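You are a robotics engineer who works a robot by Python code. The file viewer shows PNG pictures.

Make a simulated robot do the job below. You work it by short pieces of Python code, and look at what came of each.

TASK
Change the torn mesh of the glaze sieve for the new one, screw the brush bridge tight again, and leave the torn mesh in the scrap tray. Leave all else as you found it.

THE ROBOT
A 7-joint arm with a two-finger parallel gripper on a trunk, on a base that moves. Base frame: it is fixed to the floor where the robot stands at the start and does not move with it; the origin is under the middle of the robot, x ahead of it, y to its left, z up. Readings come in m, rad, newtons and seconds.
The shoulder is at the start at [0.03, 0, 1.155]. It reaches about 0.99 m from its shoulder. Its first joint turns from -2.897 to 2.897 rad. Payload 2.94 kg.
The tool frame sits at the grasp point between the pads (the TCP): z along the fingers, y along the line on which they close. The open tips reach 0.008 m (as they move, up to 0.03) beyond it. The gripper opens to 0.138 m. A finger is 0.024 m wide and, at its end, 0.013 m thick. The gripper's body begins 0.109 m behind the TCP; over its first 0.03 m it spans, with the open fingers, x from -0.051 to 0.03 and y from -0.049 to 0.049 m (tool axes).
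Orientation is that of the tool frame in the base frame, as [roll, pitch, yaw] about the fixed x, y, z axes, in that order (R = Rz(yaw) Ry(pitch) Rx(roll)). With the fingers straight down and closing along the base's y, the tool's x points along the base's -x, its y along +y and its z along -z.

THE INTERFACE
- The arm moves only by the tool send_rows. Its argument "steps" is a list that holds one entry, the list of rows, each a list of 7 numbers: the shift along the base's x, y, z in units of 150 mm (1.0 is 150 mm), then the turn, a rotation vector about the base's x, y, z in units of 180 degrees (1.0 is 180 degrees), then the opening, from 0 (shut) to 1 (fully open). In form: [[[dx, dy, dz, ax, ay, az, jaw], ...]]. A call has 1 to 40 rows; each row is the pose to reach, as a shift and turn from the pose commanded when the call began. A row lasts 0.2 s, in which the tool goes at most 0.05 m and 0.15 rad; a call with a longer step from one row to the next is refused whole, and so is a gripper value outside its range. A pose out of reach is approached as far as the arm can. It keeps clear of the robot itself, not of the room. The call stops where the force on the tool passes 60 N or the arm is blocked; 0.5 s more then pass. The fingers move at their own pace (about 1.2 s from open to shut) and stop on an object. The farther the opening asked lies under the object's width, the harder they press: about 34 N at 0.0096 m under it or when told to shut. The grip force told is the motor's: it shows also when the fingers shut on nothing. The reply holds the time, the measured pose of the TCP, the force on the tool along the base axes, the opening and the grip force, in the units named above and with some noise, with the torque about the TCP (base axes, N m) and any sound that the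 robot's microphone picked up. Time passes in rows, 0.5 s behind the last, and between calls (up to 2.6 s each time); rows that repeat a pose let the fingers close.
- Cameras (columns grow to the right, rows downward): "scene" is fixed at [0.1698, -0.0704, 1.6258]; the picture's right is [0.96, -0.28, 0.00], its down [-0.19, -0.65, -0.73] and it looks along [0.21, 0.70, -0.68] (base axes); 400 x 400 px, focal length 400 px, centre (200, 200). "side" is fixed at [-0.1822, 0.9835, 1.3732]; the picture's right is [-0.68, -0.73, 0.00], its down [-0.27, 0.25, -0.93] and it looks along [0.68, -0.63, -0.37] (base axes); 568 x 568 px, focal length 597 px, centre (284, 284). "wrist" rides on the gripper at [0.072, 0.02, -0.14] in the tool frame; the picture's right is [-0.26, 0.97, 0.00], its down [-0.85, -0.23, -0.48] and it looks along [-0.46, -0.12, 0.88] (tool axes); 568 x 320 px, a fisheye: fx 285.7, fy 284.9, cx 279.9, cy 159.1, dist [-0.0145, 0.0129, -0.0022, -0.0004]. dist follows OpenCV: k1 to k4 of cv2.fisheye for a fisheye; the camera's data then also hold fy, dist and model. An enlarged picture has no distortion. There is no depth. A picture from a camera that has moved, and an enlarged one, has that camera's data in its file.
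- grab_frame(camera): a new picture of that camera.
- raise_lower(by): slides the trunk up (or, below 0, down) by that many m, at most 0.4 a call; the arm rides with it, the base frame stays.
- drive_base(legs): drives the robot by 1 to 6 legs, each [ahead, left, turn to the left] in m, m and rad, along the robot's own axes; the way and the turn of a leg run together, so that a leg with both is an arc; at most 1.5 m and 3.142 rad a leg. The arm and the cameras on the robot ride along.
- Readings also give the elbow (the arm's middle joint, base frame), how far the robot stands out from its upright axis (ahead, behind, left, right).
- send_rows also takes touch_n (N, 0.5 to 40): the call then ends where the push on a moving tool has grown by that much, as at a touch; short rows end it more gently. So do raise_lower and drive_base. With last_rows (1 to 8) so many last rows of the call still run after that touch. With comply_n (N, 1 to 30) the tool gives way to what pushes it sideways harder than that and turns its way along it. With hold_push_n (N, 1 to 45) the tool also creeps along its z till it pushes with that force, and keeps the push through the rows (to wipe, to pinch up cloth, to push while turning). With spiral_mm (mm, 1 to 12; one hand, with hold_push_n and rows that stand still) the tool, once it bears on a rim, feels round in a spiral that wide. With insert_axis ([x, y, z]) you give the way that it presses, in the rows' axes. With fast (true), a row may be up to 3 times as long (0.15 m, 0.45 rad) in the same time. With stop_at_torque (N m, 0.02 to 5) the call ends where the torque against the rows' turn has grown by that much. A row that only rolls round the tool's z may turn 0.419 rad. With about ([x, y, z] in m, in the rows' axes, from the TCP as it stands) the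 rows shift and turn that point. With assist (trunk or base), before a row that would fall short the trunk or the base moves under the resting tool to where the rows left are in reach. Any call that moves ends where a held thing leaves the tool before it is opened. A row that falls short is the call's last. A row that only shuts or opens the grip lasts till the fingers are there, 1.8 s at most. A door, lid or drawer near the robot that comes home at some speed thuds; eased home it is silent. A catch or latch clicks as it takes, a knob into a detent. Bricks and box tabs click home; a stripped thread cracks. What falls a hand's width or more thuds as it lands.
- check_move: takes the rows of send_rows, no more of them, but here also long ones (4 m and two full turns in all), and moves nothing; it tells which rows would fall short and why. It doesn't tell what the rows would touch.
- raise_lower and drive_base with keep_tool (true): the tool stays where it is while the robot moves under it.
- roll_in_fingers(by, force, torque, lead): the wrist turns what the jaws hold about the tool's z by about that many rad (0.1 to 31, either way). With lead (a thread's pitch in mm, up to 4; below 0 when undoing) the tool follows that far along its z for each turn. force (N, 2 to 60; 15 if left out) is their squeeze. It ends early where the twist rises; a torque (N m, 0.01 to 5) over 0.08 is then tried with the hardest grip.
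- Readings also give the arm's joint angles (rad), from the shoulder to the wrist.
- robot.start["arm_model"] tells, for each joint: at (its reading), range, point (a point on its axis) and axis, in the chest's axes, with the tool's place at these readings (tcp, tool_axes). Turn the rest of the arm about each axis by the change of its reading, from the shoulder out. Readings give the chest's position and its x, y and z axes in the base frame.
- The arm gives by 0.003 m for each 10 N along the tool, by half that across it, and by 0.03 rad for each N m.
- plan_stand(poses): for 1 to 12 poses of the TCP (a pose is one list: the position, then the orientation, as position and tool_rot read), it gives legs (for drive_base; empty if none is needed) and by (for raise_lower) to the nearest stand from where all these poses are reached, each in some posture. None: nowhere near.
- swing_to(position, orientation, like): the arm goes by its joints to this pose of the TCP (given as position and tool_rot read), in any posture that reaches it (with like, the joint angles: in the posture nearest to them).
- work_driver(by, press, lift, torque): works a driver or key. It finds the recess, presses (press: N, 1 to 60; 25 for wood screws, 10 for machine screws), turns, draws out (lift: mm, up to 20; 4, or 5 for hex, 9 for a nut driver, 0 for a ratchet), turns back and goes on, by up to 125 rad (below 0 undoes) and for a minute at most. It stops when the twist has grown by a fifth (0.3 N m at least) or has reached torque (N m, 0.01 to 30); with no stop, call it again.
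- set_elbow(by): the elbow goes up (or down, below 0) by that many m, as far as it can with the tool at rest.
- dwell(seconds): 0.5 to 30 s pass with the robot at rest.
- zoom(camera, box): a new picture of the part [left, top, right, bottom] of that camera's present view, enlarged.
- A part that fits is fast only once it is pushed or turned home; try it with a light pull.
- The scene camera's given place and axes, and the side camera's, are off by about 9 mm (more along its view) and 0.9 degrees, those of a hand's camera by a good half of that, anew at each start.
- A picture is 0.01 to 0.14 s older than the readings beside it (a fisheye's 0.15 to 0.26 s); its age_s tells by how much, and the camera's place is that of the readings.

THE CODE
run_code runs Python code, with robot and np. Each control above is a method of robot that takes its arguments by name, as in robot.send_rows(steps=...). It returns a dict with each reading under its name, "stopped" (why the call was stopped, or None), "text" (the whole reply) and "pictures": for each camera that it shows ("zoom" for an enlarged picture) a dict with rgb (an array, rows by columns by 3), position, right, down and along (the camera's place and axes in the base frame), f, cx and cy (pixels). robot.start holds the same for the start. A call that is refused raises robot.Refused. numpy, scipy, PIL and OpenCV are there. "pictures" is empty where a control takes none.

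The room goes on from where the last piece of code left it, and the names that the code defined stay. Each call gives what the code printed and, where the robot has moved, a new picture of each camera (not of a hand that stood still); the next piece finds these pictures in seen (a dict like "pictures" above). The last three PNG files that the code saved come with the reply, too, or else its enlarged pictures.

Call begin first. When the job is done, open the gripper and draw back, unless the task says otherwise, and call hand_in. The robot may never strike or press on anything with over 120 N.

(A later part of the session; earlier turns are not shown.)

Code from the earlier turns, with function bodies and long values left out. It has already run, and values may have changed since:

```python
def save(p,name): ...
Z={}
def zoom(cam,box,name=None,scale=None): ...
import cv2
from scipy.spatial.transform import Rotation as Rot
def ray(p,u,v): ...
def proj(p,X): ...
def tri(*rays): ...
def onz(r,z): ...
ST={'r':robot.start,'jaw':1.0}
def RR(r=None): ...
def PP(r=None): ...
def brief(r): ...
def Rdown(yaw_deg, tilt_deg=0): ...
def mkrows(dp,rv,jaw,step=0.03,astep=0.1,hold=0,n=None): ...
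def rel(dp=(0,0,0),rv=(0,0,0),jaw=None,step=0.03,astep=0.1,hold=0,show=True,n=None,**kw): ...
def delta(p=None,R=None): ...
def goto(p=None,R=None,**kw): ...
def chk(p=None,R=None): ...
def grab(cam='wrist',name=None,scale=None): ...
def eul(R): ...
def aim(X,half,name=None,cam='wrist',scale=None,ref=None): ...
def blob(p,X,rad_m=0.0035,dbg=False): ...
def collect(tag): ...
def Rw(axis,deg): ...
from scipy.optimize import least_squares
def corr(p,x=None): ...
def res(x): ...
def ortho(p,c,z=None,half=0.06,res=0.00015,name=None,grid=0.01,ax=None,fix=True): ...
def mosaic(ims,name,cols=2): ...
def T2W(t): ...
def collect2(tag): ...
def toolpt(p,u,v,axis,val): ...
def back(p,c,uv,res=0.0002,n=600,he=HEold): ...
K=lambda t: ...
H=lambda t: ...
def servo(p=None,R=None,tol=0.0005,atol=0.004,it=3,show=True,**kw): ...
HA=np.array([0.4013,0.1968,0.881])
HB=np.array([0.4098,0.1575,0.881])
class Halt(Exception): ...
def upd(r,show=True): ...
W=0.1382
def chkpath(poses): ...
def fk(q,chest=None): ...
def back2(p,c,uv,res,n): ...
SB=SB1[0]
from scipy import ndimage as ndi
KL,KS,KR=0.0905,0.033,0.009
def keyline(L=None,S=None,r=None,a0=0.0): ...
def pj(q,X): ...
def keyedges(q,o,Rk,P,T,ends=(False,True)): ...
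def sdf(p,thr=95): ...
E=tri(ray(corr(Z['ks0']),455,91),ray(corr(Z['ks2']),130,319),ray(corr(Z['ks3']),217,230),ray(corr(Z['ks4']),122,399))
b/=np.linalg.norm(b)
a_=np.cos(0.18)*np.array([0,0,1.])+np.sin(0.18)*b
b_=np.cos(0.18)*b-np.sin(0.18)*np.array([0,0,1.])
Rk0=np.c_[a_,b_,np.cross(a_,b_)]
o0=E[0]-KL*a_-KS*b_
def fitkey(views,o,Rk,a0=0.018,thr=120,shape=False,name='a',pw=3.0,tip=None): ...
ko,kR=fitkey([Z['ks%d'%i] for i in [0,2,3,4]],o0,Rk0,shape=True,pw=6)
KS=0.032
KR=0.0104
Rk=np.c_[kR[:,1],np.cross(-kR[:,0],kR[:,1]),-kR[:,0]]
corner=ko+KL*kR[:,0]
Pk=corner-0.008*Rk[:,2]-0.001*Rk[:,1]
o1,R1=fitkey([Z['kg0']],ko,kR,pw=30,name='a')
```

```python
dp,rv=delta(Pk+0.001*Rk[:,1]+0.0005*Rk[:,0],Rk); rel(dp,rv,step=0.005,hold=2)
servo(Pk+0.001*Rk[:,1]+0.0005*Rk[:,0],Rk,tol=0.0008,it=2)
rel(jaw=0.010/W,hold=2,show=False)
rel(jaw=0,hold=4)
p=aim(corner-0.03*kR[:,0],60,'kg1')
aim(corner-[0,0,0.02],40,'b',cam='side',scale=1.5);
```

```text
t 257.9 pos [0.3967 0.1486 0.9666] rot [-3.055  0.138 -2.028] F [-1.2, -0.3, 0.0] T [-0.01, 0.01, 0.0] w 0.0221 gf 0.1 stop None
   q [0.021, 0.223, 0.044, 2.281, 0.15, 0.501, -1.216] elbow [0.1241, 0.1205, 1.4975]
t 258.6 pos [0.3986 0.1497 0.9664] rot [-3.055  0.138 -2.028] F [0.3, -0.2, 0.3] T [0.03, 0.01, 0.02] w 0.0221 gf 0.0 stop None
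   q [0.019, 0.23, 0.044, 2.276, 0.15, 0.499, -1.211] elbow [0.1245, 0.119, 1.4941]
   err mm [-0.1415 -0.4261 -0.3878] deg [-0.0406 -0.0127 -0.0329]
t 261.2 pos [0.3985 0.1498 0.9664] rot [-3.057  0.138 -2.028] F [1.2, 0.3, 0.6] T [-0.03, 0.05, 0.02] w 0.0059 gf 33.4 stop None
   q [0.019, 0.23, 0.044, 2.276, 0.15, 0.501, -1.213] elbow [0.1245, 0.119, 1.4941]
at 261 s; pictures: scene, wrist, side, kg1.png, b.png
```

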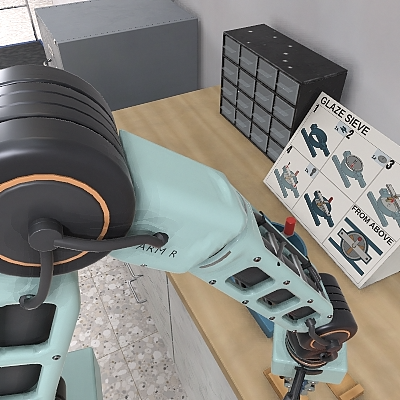

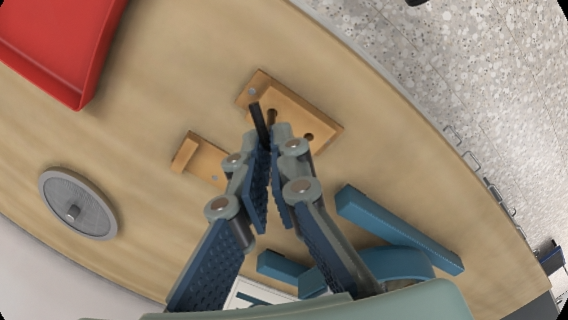

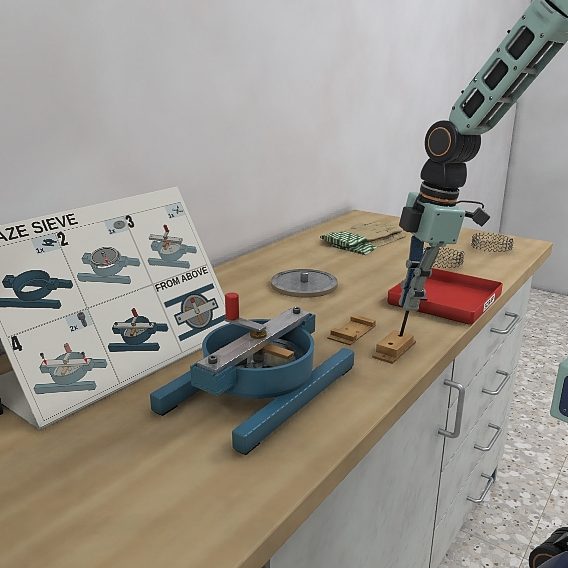

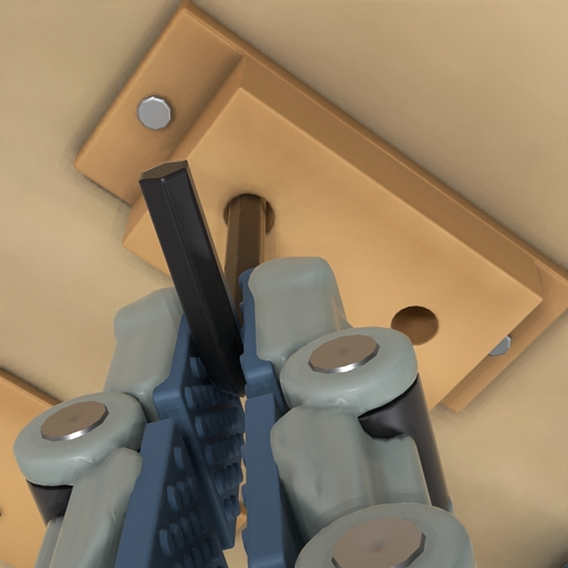

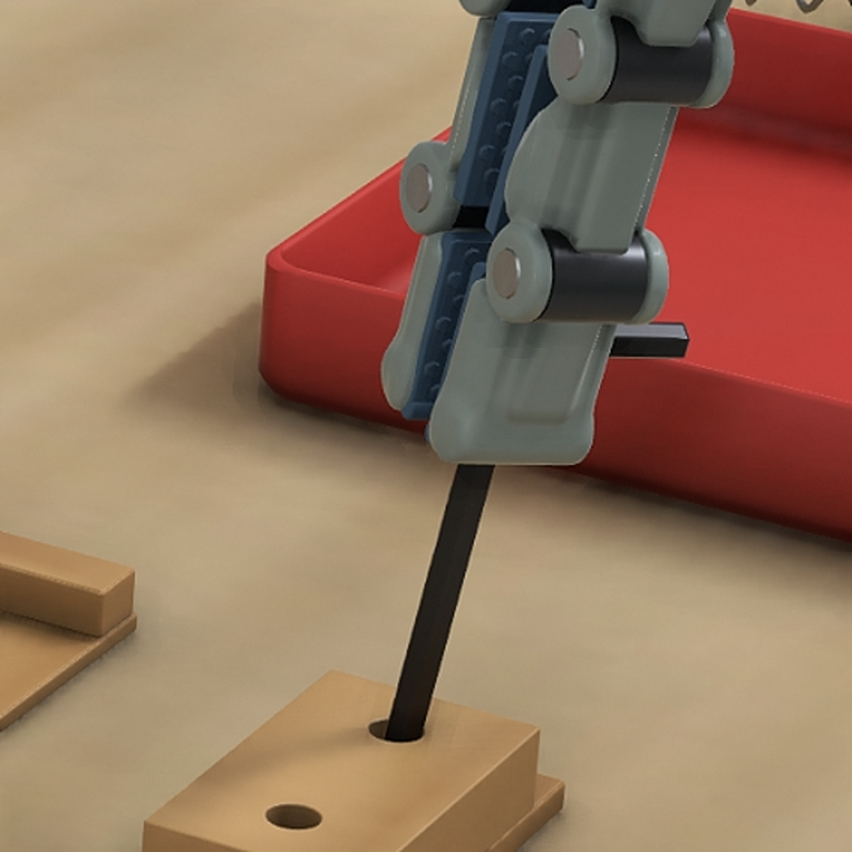

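```python
piv=ko+0.005*kR[:,0]
Rv=Rdown(64)
_,rv=delta(None,Rv)
rel([0,0,0.003],rv,astep=0.03,hold=2,about=list(map(float,piv-PP())))
rel([0,0,0.02],step=0.004,hold=2)
servo(None,Rv,it=2)
tipT=np.array([0.0,0.001,0.0985])
p=aim(T2W(tipT),45,'kh0',scale=1.5)
q=aim(T2W(tipT)+[0,0,0.04],45,'kh0s',cam='side',scale=1.5)
print(proj(corr(p),T2W(tipT))*1.5)
```

```text
t 262.9 pos [0.4104 0.1577 0.9701] rot [-3.136  0.004 -2.025] F [-0.3, -0.1, -0.6] T [0.04, 0.02, -0.03] w 0.0059 gf 32.9 stop None
   q [-0.094, 0.321, 0.0, 2.107, 0.002, 0.709, -1.025] elbow [0.1563, 0.1298, 1.4853]
t 264.4 pos [0.4117 0.1573 0.99  ] rot [-3.136  0.002 -2.025] F [-0.3, 0.2, 0.4] T [-0.01, -0.01, -0.02] w 0.0059 gf 32.4 stop None
   q [-0.094, 0.281, 0.002, 2.087, -0.002, 0.766, -1.023] elbow [0.1445, 0.1317, 1.495]
t 265.8 pos [0.4125 0.159  0.9895] rot [ 3.139  0.001 -2.025] F [-0.7, 0.1, -0.5] T [0.03, -0.03, 0.01] w 0.0059 gf 33.4 stop None
   q [-0.093, 0.286, 0.002, 2.08, 0.002, 0.777, -1.026] elbow [0.145, 0.1308, 1.4885]
   err mm [0. 0. 0.] deg [-0.1166 -0.1084  0.0239]
[359.3538 486.0966]
at 266 s; pictures: scene, wrist, side, kh0.png, kh0s.png
```

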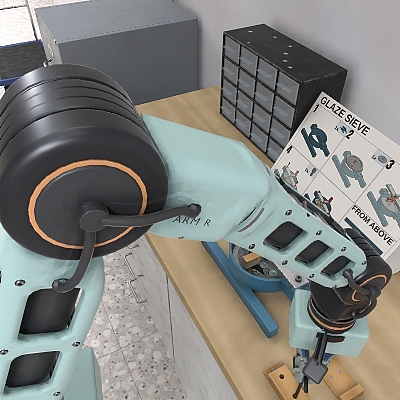

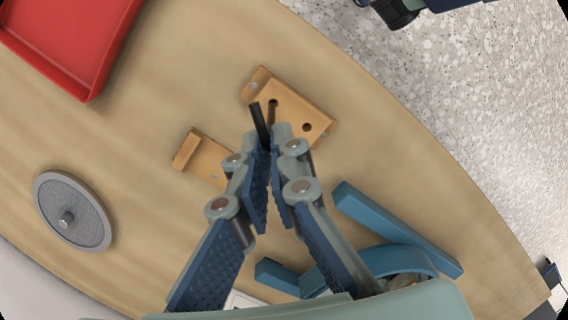

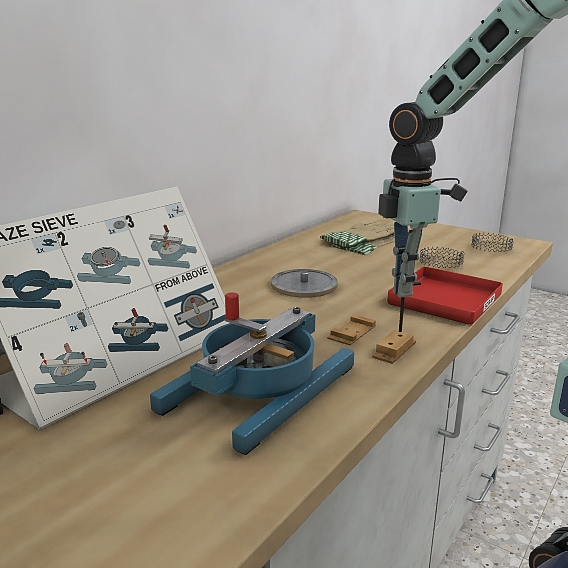

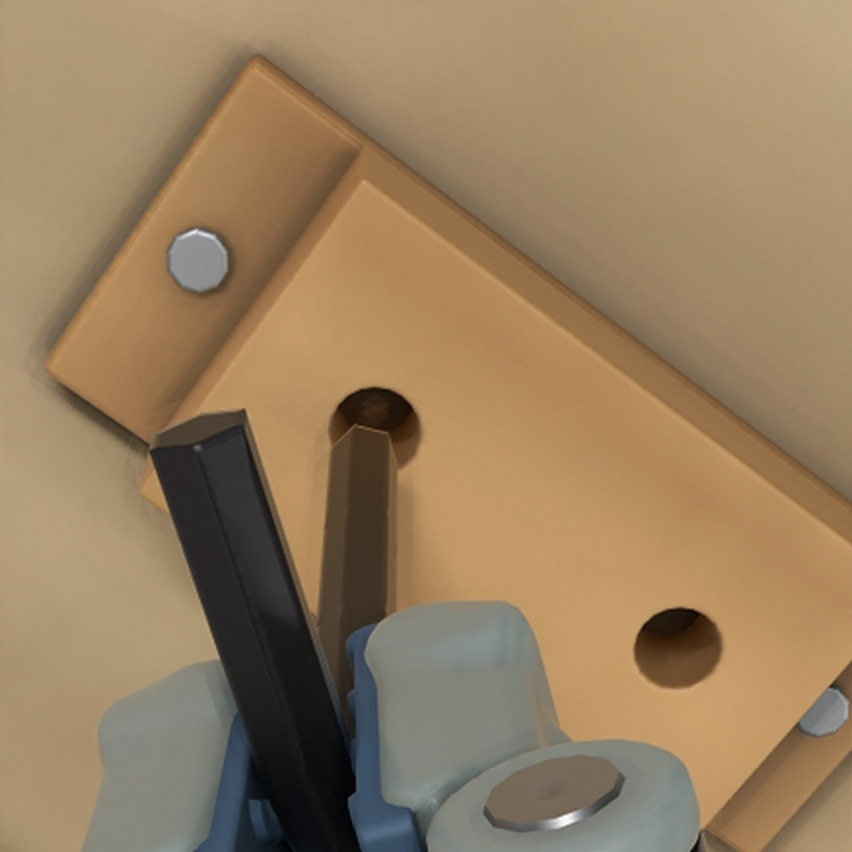

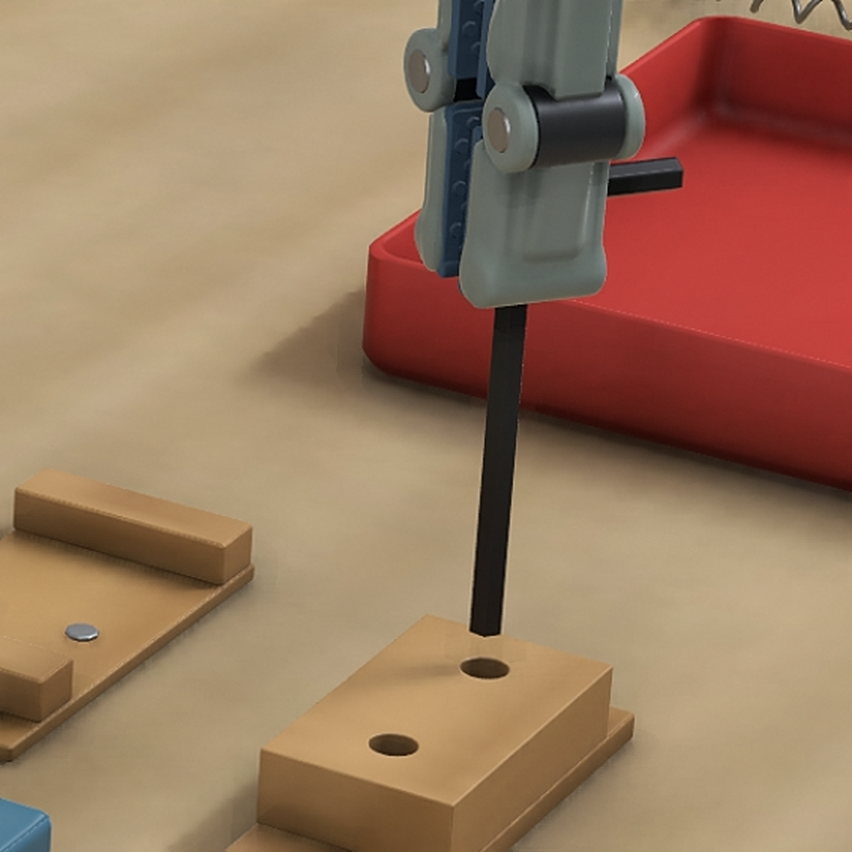

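```python
mid=(HA+HB)/2
goto([mid[0],mid[1],0.989],Rv,hold=1,show=False)
rel([0,0,-0.012],step=0.0005,touch_n=2.0)
Lk=PP()[2]-0.881; print('len',Lk)
tipT=toolpt(Z['kh0'],364.5/1.5,456.5/1.5,2,Lk); print(tipT)
rel([0,0,0.006],hold=1,show=False)
ims=[];RO=[]
for yaw in [64,154,64,-26,-116]:
    goto([mid[0],mid[1],0.988],Rdown(yaw),astep=0.13,hold=2,show=False)
    q=zoom('side',[360,270,440,350]); q['tcp']=PP();q['R']=RR(); RO.append(q); ims.append(q['rgb'])
mosaic([ims[i] for i in [1,2,3,4]],'a')
```

```text
t 270.4 pos [0.4047 0.1759 0.9831] rot [ 3.139  0.001 -2.025] F [-0.1, 0.2, 0.2] T [0.0, -0.01, 0.01] w 0.0059 gf 33.5 stop stopped in row 17: the force on the tool changed by as much as was asked; the commanded pose now lies on the row's line, as far along as the tool got
   q [-0.126, 0.291, 0.016, 2.103, -0.002, 0.749, -0.976] elbow [0.1458, 0.1364, 1.4884]
len 0.10209999999999997
[0.0017 0.002  0.1021]
at 284 s; pictures: scene, wrist, side, a.png
```

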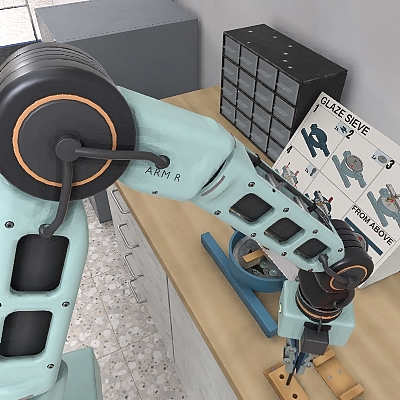

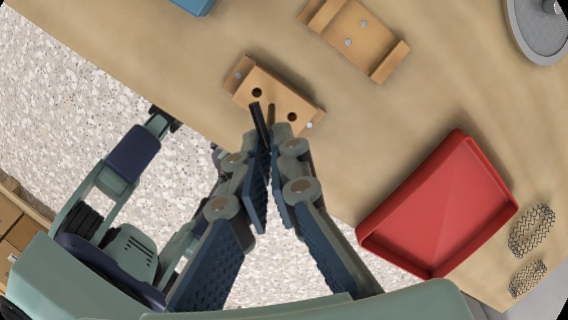

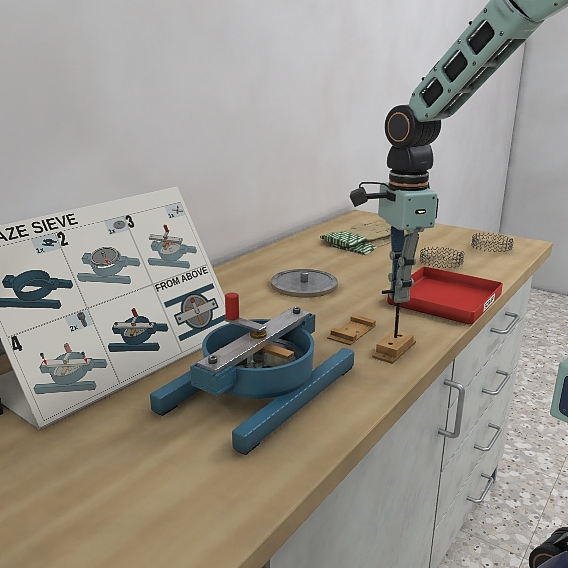

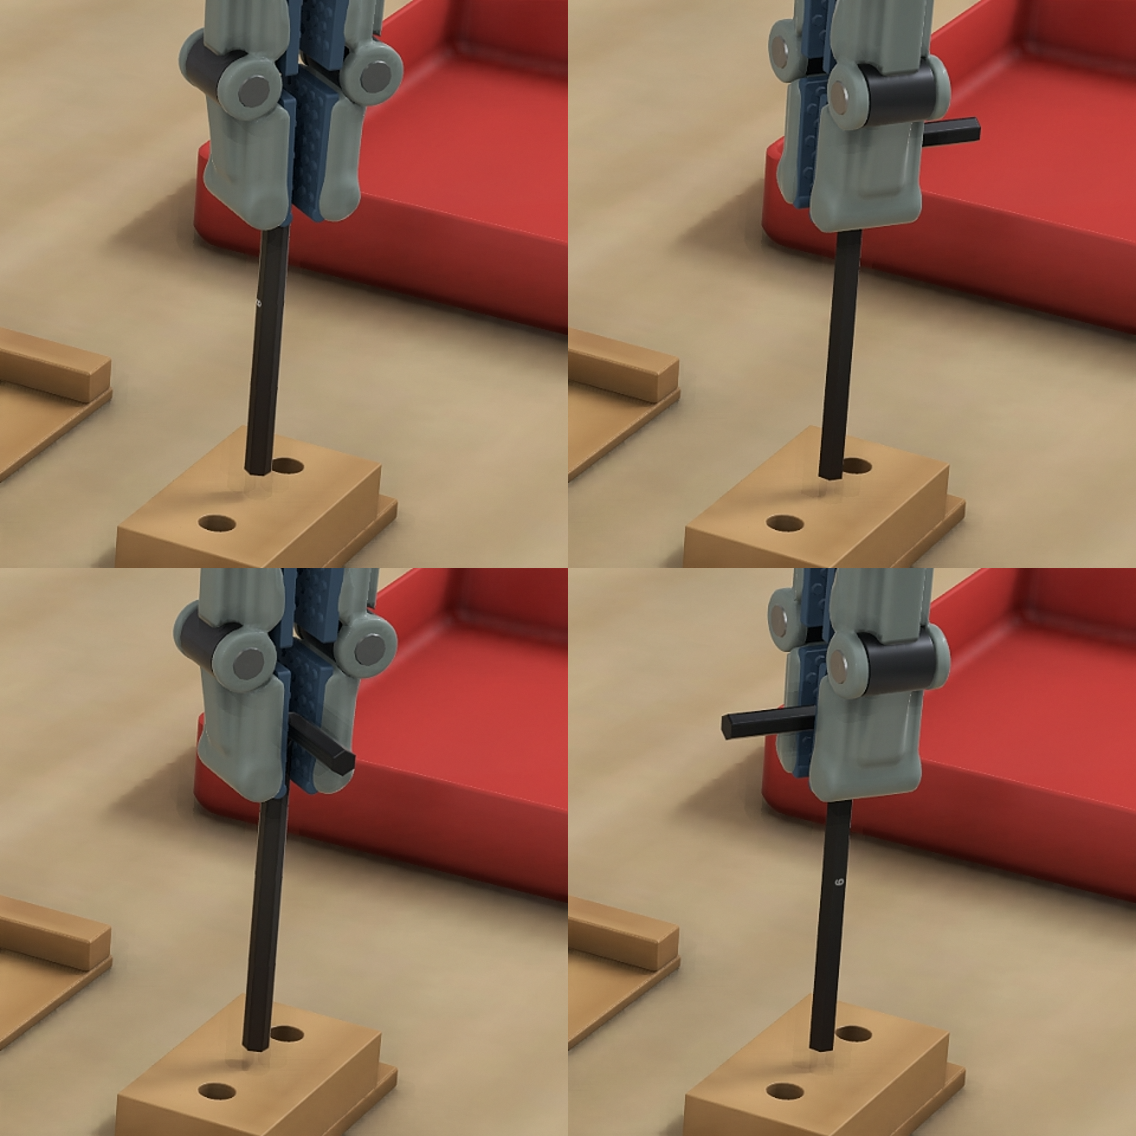

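```python
goto([mid[0],mid[1],1.09],Rdown(-50),show=False,astep=0.13)
Rv=Rdown(10)
goto(SB+[0,0,0.025]-Rv@tipT,Rv,show=False,astep=0.13,hold=1)
servo(SB+[0,0,0.012]-Rv@tipT,Rv)
p=aim(SB,35,'a',scale=1.5)
q=aim(SB+[0,0,0.01],25,'b',cam='side',scale=1.5)
print(proj(corr(p),T2W(tipT))*1.5,proj(corr(p),SB)*1.5)
```

```text
t 291.3 pos [0.4951 0.3425 1.0767] rot [-3.135 -0.004 -2.965] F [0.3, 0.0, 0.0] T [-0.02, -0.01, 0.03] w 0.0059 gf 33.2 stop None
   q [-0.539, 0.492, -0.148, 1.487, 0.07, 1.171, 0.202] elbow [0.1847, 0.2176, 1.4549]
   err mm [-0.1812 -0.2766 -1.0255] deg [ 0.412  -0.1597 -0.1188]
[338.5442 540.4516] [346.3302 493.4222]
at 291 s; pictures: scene, wrist, side, a.png, b.png
```

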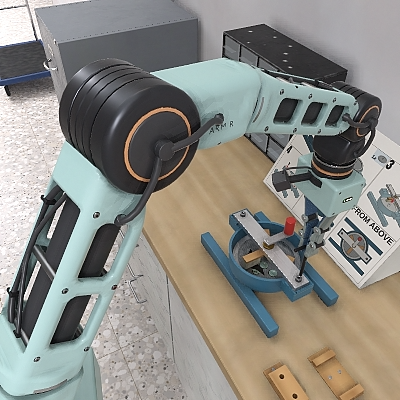

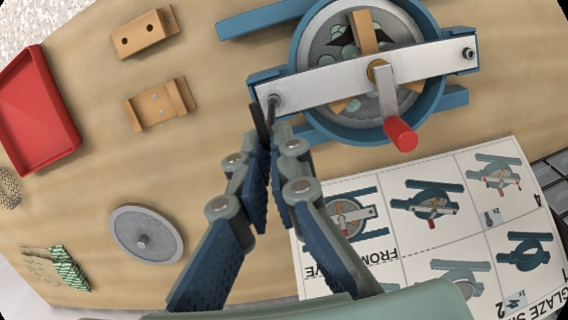

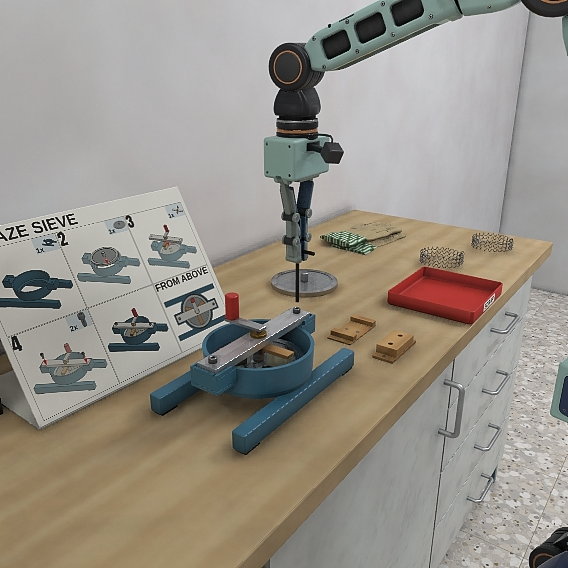

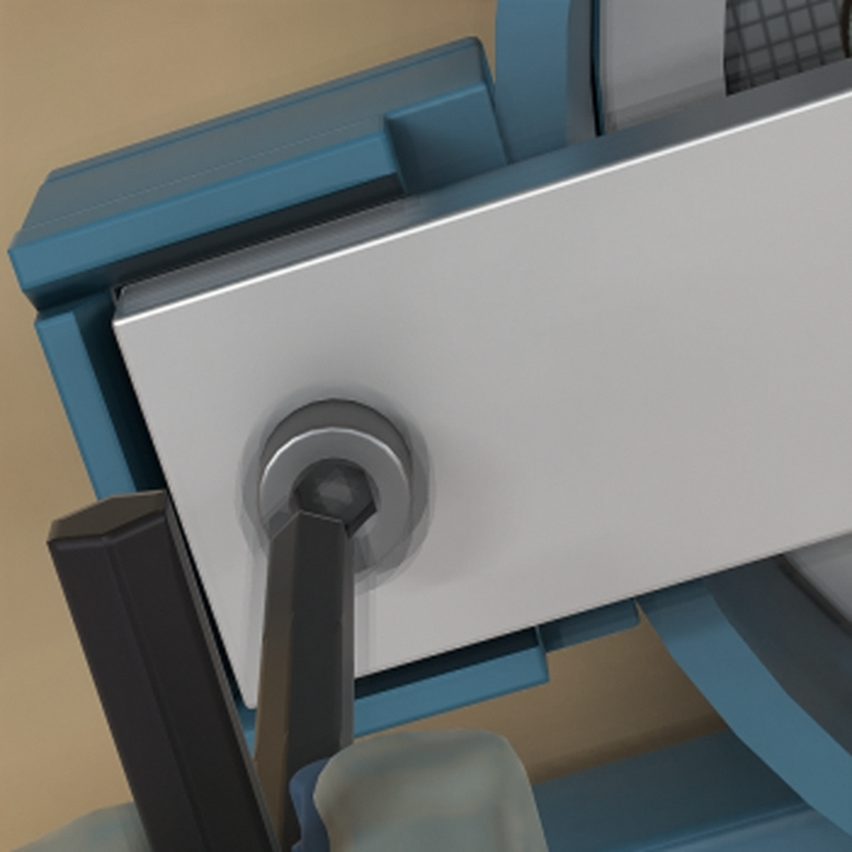

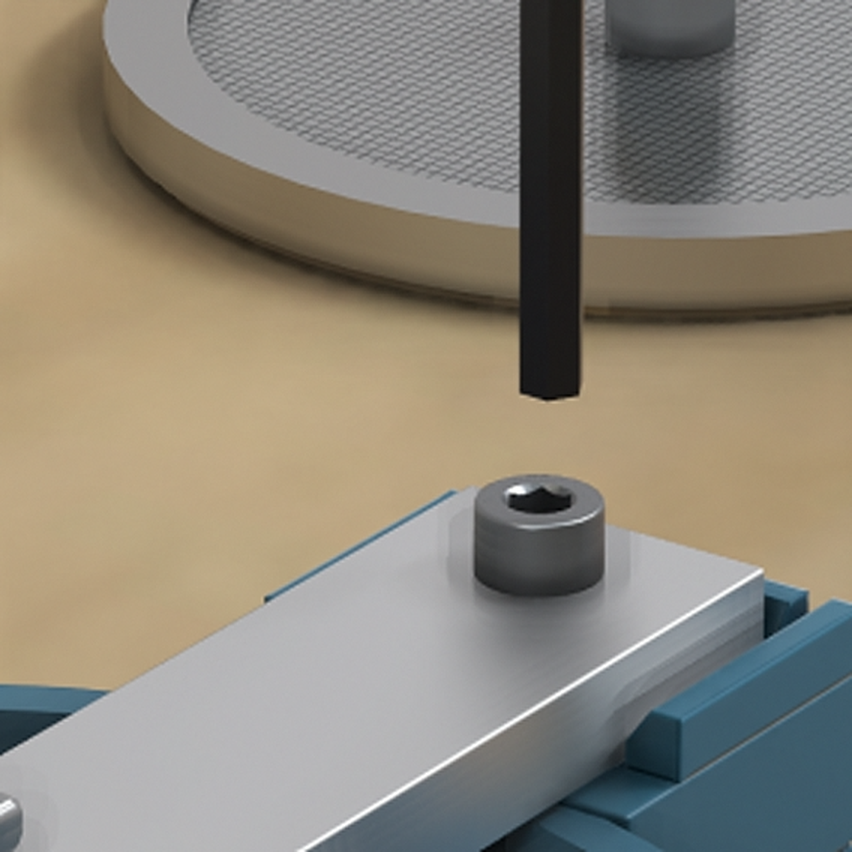

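```python
tipT=toolpt(p,312/1.5,547/1.5,2,Lk); print(tipT)
Sn=onz(ray(corr(p),336/1.5,497/1.5),SB[2]); print(Sn,Sn-T2W(tipT))
servo(Sn+[0,0,0.005]-Rv@tipT,Rv,it=3)
p=aim(SB,35,'a',scale=1.5)
q=aim(SB+[0,0,0.01],25,'b',cam='side',scale=1.5)
print(proj(corr(p),T2W(tipT))*1.5,proj(corr(p),Sn)*1.5,Sn-T2W(tipT))
```

```text
[ 0.0017 -0.0002  0.1021]
[0.4931 0.343  0.9616] [-0.      0.0017 -0.013 ]
t 293.6 pos [0.4949 0.3428 1.0685] rot [ 3.14   0.003 -2.966] F [-0.7, 1.2, 0.4] T [0.01, 0.0, 0.03] w 0.0059 gf 32.9 stop None
   q [-0.564, 0.496, -0.182, 1.508, 0.096, 1.143, 0.187] elbow [0.1826, 0.2247, 1.4544]
   err mm [-0.0944  0.7112  0.1745] deg [-0.1198  0.1534 -0.0609]
[319.1631 520.2214] [325.6281 496.8765] [-0.0004  0.0005 -0.0048]
at 294 s; pictures: scene, wrist, side, a.png, b.png
```

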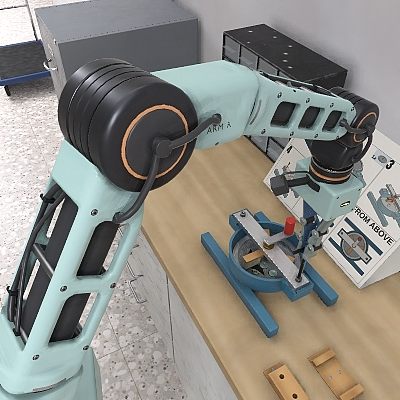

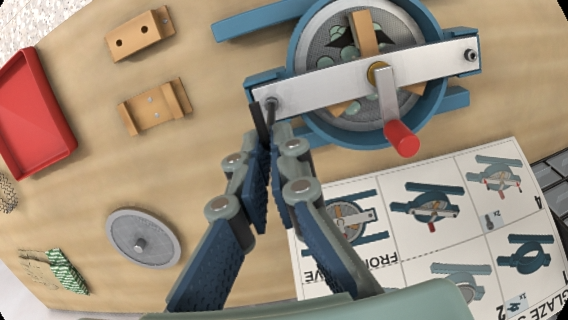

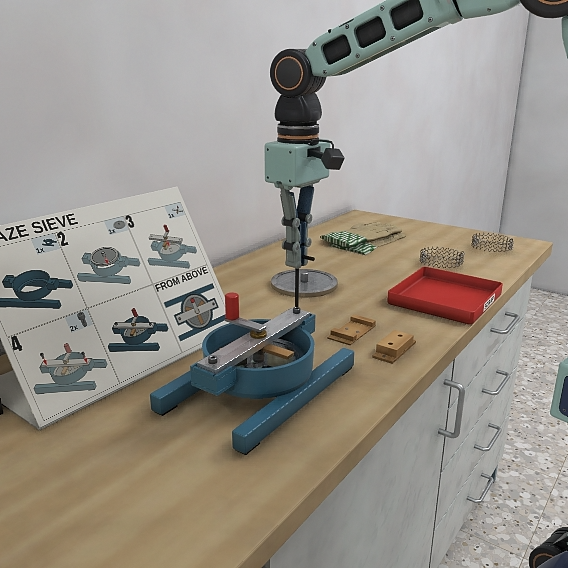

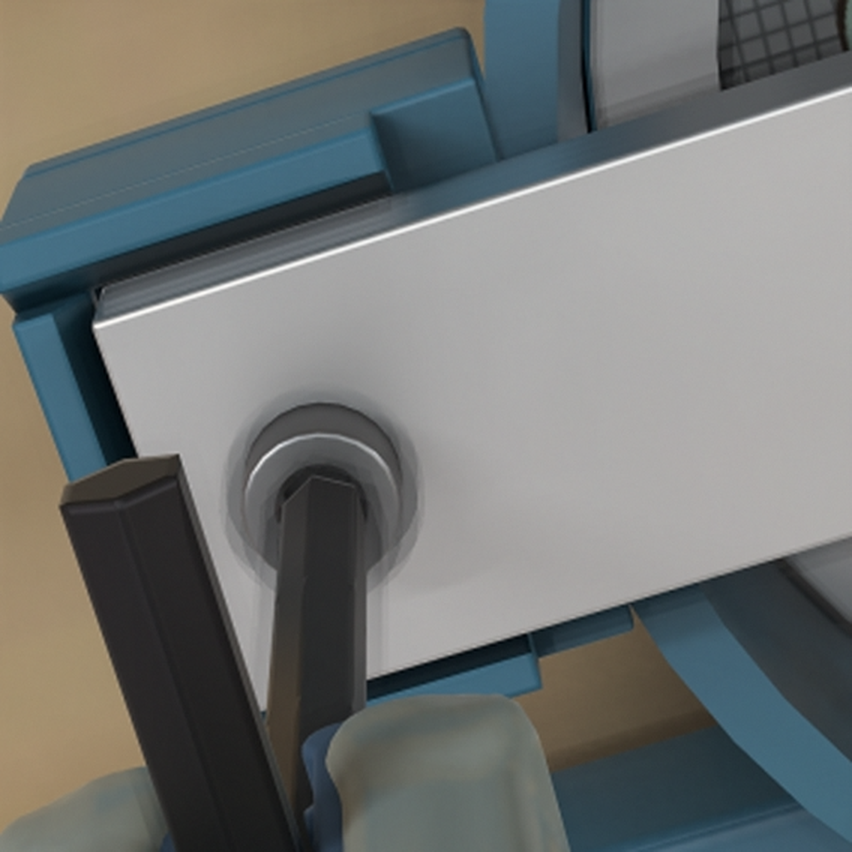

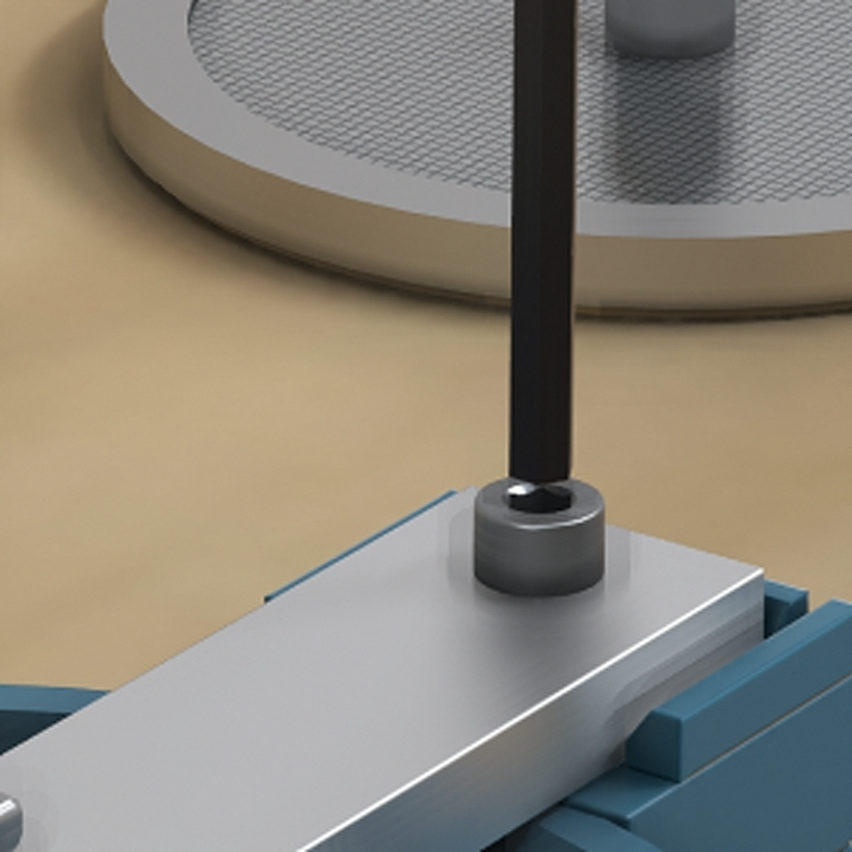

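```python
def turn(deg,tip=None,dz=0.0,**kw):
    tip=tipT if tip is None else tip
    return rel([0,0,dz],[0,0,np.radians(deg)],about=list(map(float,RR()@tip)),**kw)
def yawof(R=None):
    R=RR() if R is None else R; return np.degrees(np.arctan2(-R[1,0],-R[0,0]))
turn(3-yawof(),hold=2); print(yawof())
z0=PP()[2]
rel([0,0,-0.010],step=0.0005,touch_n=4.0); print('down',z0-PP()[2])
p=aim(SB,35,'a',scale=1.5)
q=aim(SB+[0,0,0.01],25,'b',cam='side',scale=1.5)
```

```text
t 294.6 pos [0.4942 0.3438 1.0675] rot [ 3.139 -0.006 -3.093] F [0.2, -0.1, 0.3] T [0.02, -0.01, -0.01] w 0.0059 gf 33.5 stop None
   q [-0.578, 0.504, -0.204, 1.497, 0.112, 1.157, 0.302] elbow [0.1838, 0.2269, 1.4548]
2.7841539660363837
t 297.4 pos [0.4955 0.3429 1.0653] rot [ 3.139 -0.007 -3.091] F [-0.1, 0.2, 0.8] T [-0.01, -0.02, 0.0] w 0.0059 gf 33.0 stop stopped in row 11: the force on the tool changed by as much as was asked; the commanded pose now lies on the row's line, as far along as the tool got
   q [-0.576, 0.508, -0.202, 1.501, 0.112, 1.15, 0.3] elbow [0.1868, 0.2247, 1.4518]
down 0.0021999999999999797
at 297 s; pictures: scene, wrist, side, a.png, b.png
```

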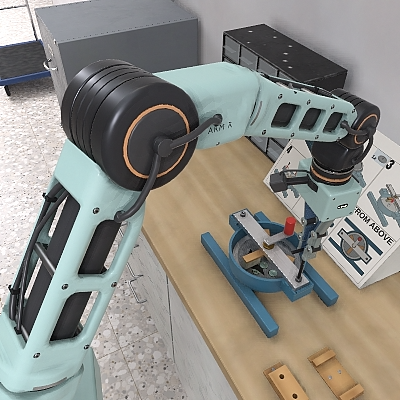

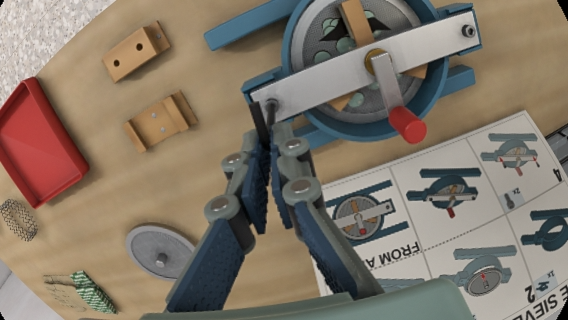

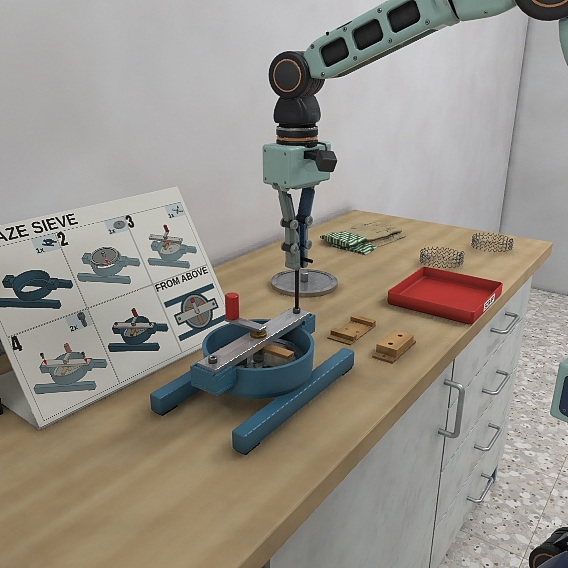

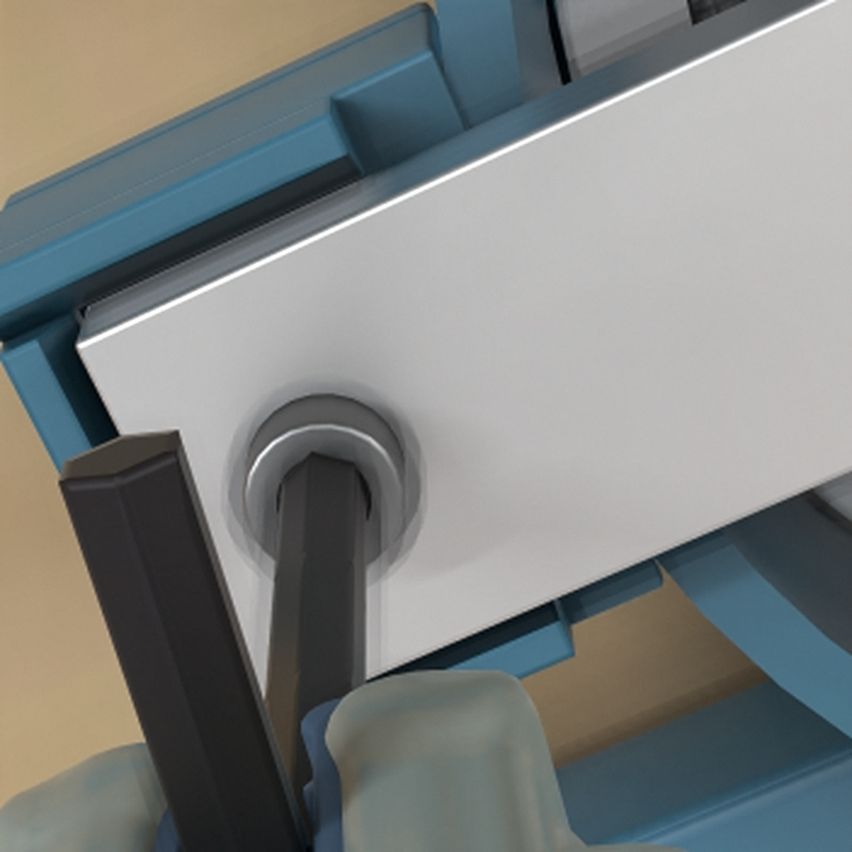

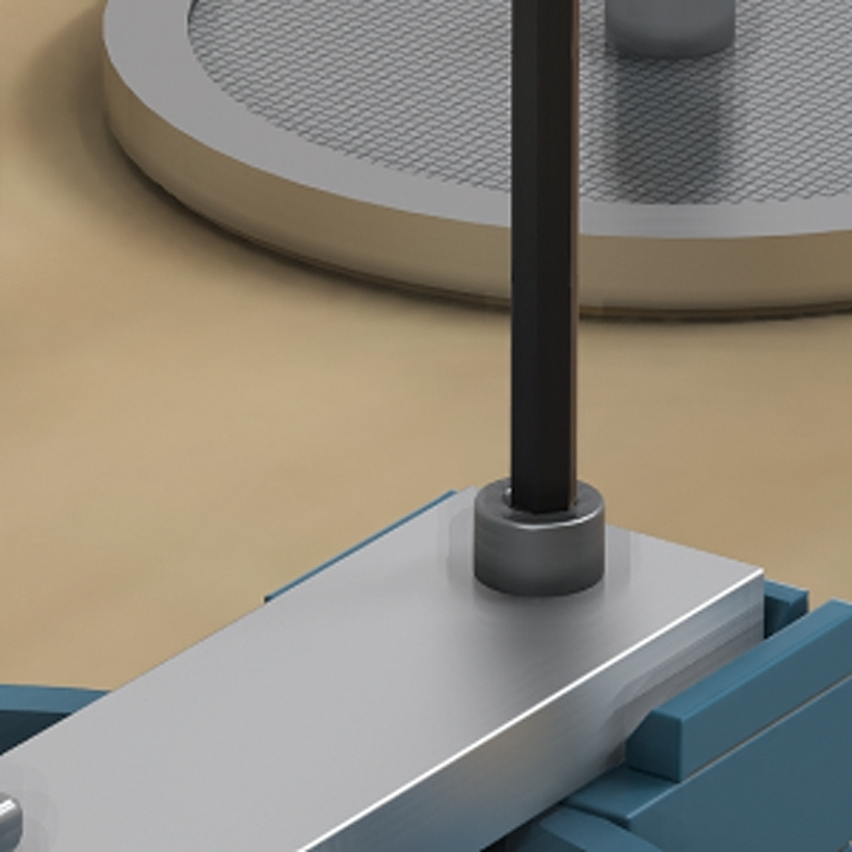

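```python
rel([0.0002,0.0003,0.005],hold=2)
r=robot.work_driver(by=-3.14,press=10,lift=5,torque=0.8); ST['r']=r; print(r['text'])
p=aim(SB,35,'a',scale=1.5)
q=aim(SB+[0,0,0.04],45,'b',cam='side',scale=1.5)
```

```text
t 298.0 pos [0.4939 0.3439 1.0711] rot [ 3.139 -0.007 -3.091] F [-0.4, -0.2, -0.9] T [-0.04, -0.02, 0.01] w 0.0059 gf 33.2 stop None
   q [-0.576, 0.504, -0.202, 1.492, 0.11, 1.161, 0.3] elbow [0.1854, 0.2282, 1.4515]
time: 350.5
position: [0.4951, 0.3456, 1.0679]
tool_rot: [-3.131, -0.011, -2.633]
force: [-0.1, 0.0, 0.6]
ft_torque: [0.03, -0.01, -0.01]
width: 0.0059
grip_force: 33.4
joint angles: [-0.408, 0.504, 0.049, 1.492, -0.038, 1.155, -0.045]
elbow: [0.1988, 0.2034, 1.4503]
trunk travel left (down, up): [-0.374, 0.08]
robot x, y, heading: [-0.0164, 0.1249, 0.001]
stands out: [0.567, 0.283, 0.285, 0.283]
chest position: [-0.0206, 0.1202, 1.1539]
chest axes: [[1.0, -0.0019, 0.0], [0.0019, 1.0, 0.0], [0.0, 0.0, 1.0]]
turned: -3.107
at 351 s; pictures: scene, wrist, side, a.png, b.png
```

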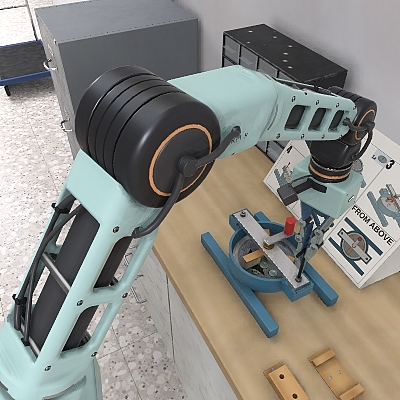

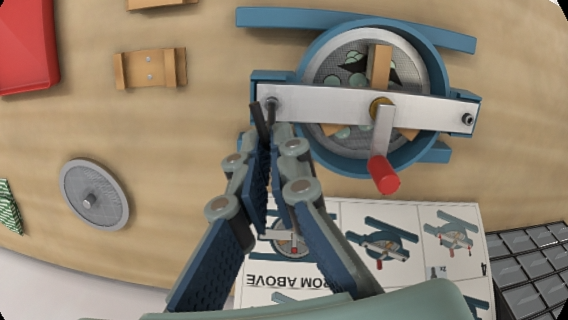

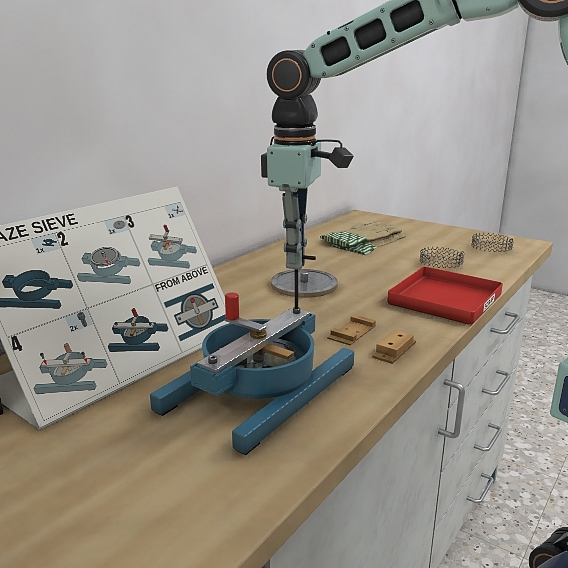

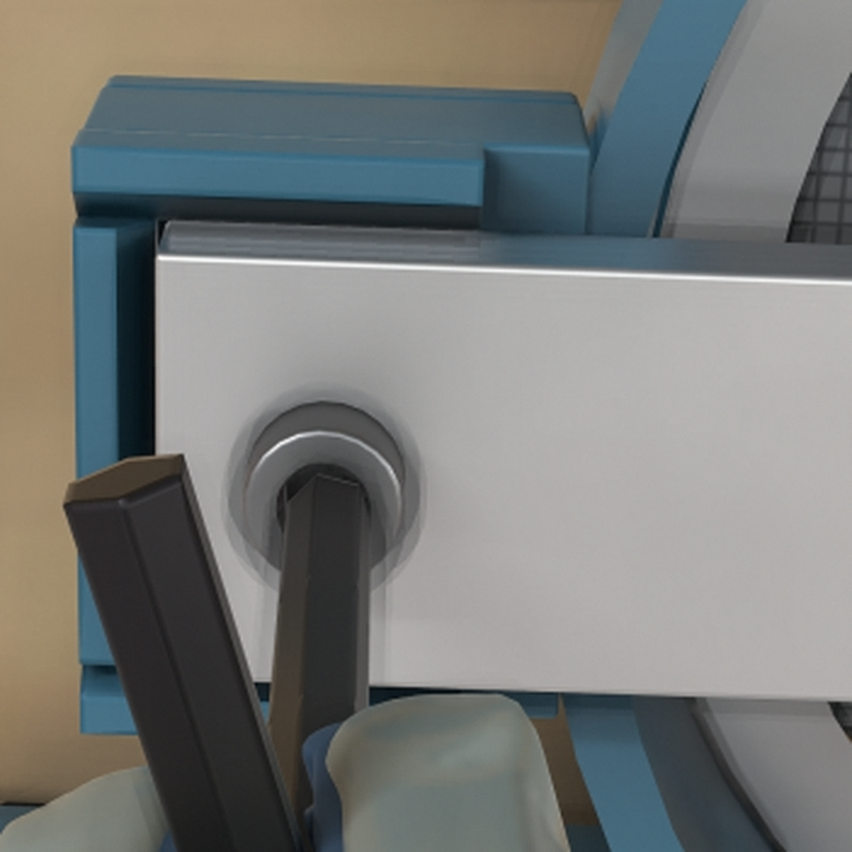

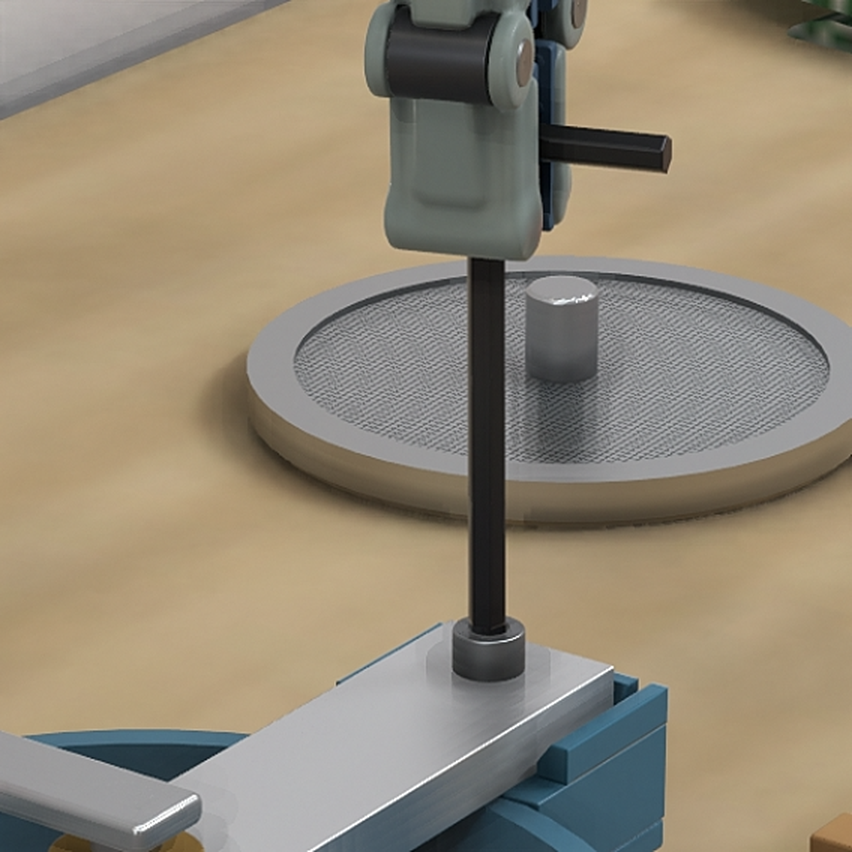

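```python
rel([0,0,0.022],step=0.008,hold=2)
p=aim(SB,35,'a')
print(toolpt(p,*(proj(corr(p),T2W(tipT))),2,Lk))
im=ortho(p,SB,half=0.02,res=0.00007)
q=aim(SB+[0,0,0.01],25,'b',cam='side',scale=1.5)
mosaic([p['rgb'],cv2.resize(im,(568,568))],'a')
print(proj(corr(p),T2W(tipT)))
```

```text
t 351.7 pos [0.4954 0.3443 1.0892] rot [-3.131 -0.011 -2.633] F [0.1, -0.3, -0.1] T [-0.02, 0.01, -0.01] w 0.0059 gf 32.9 stop None
   q [-0.374, 0.487, 0.096, 1.456, -0.059, 1.211, -0.031] elbow [0.192, 0.1942, 1.4582]
[ 0.0017 -0.0002  0.1021]
[208.2314 393.3659]
at 352 s; pictures: scene, wrist, side, b.png, a.png
```

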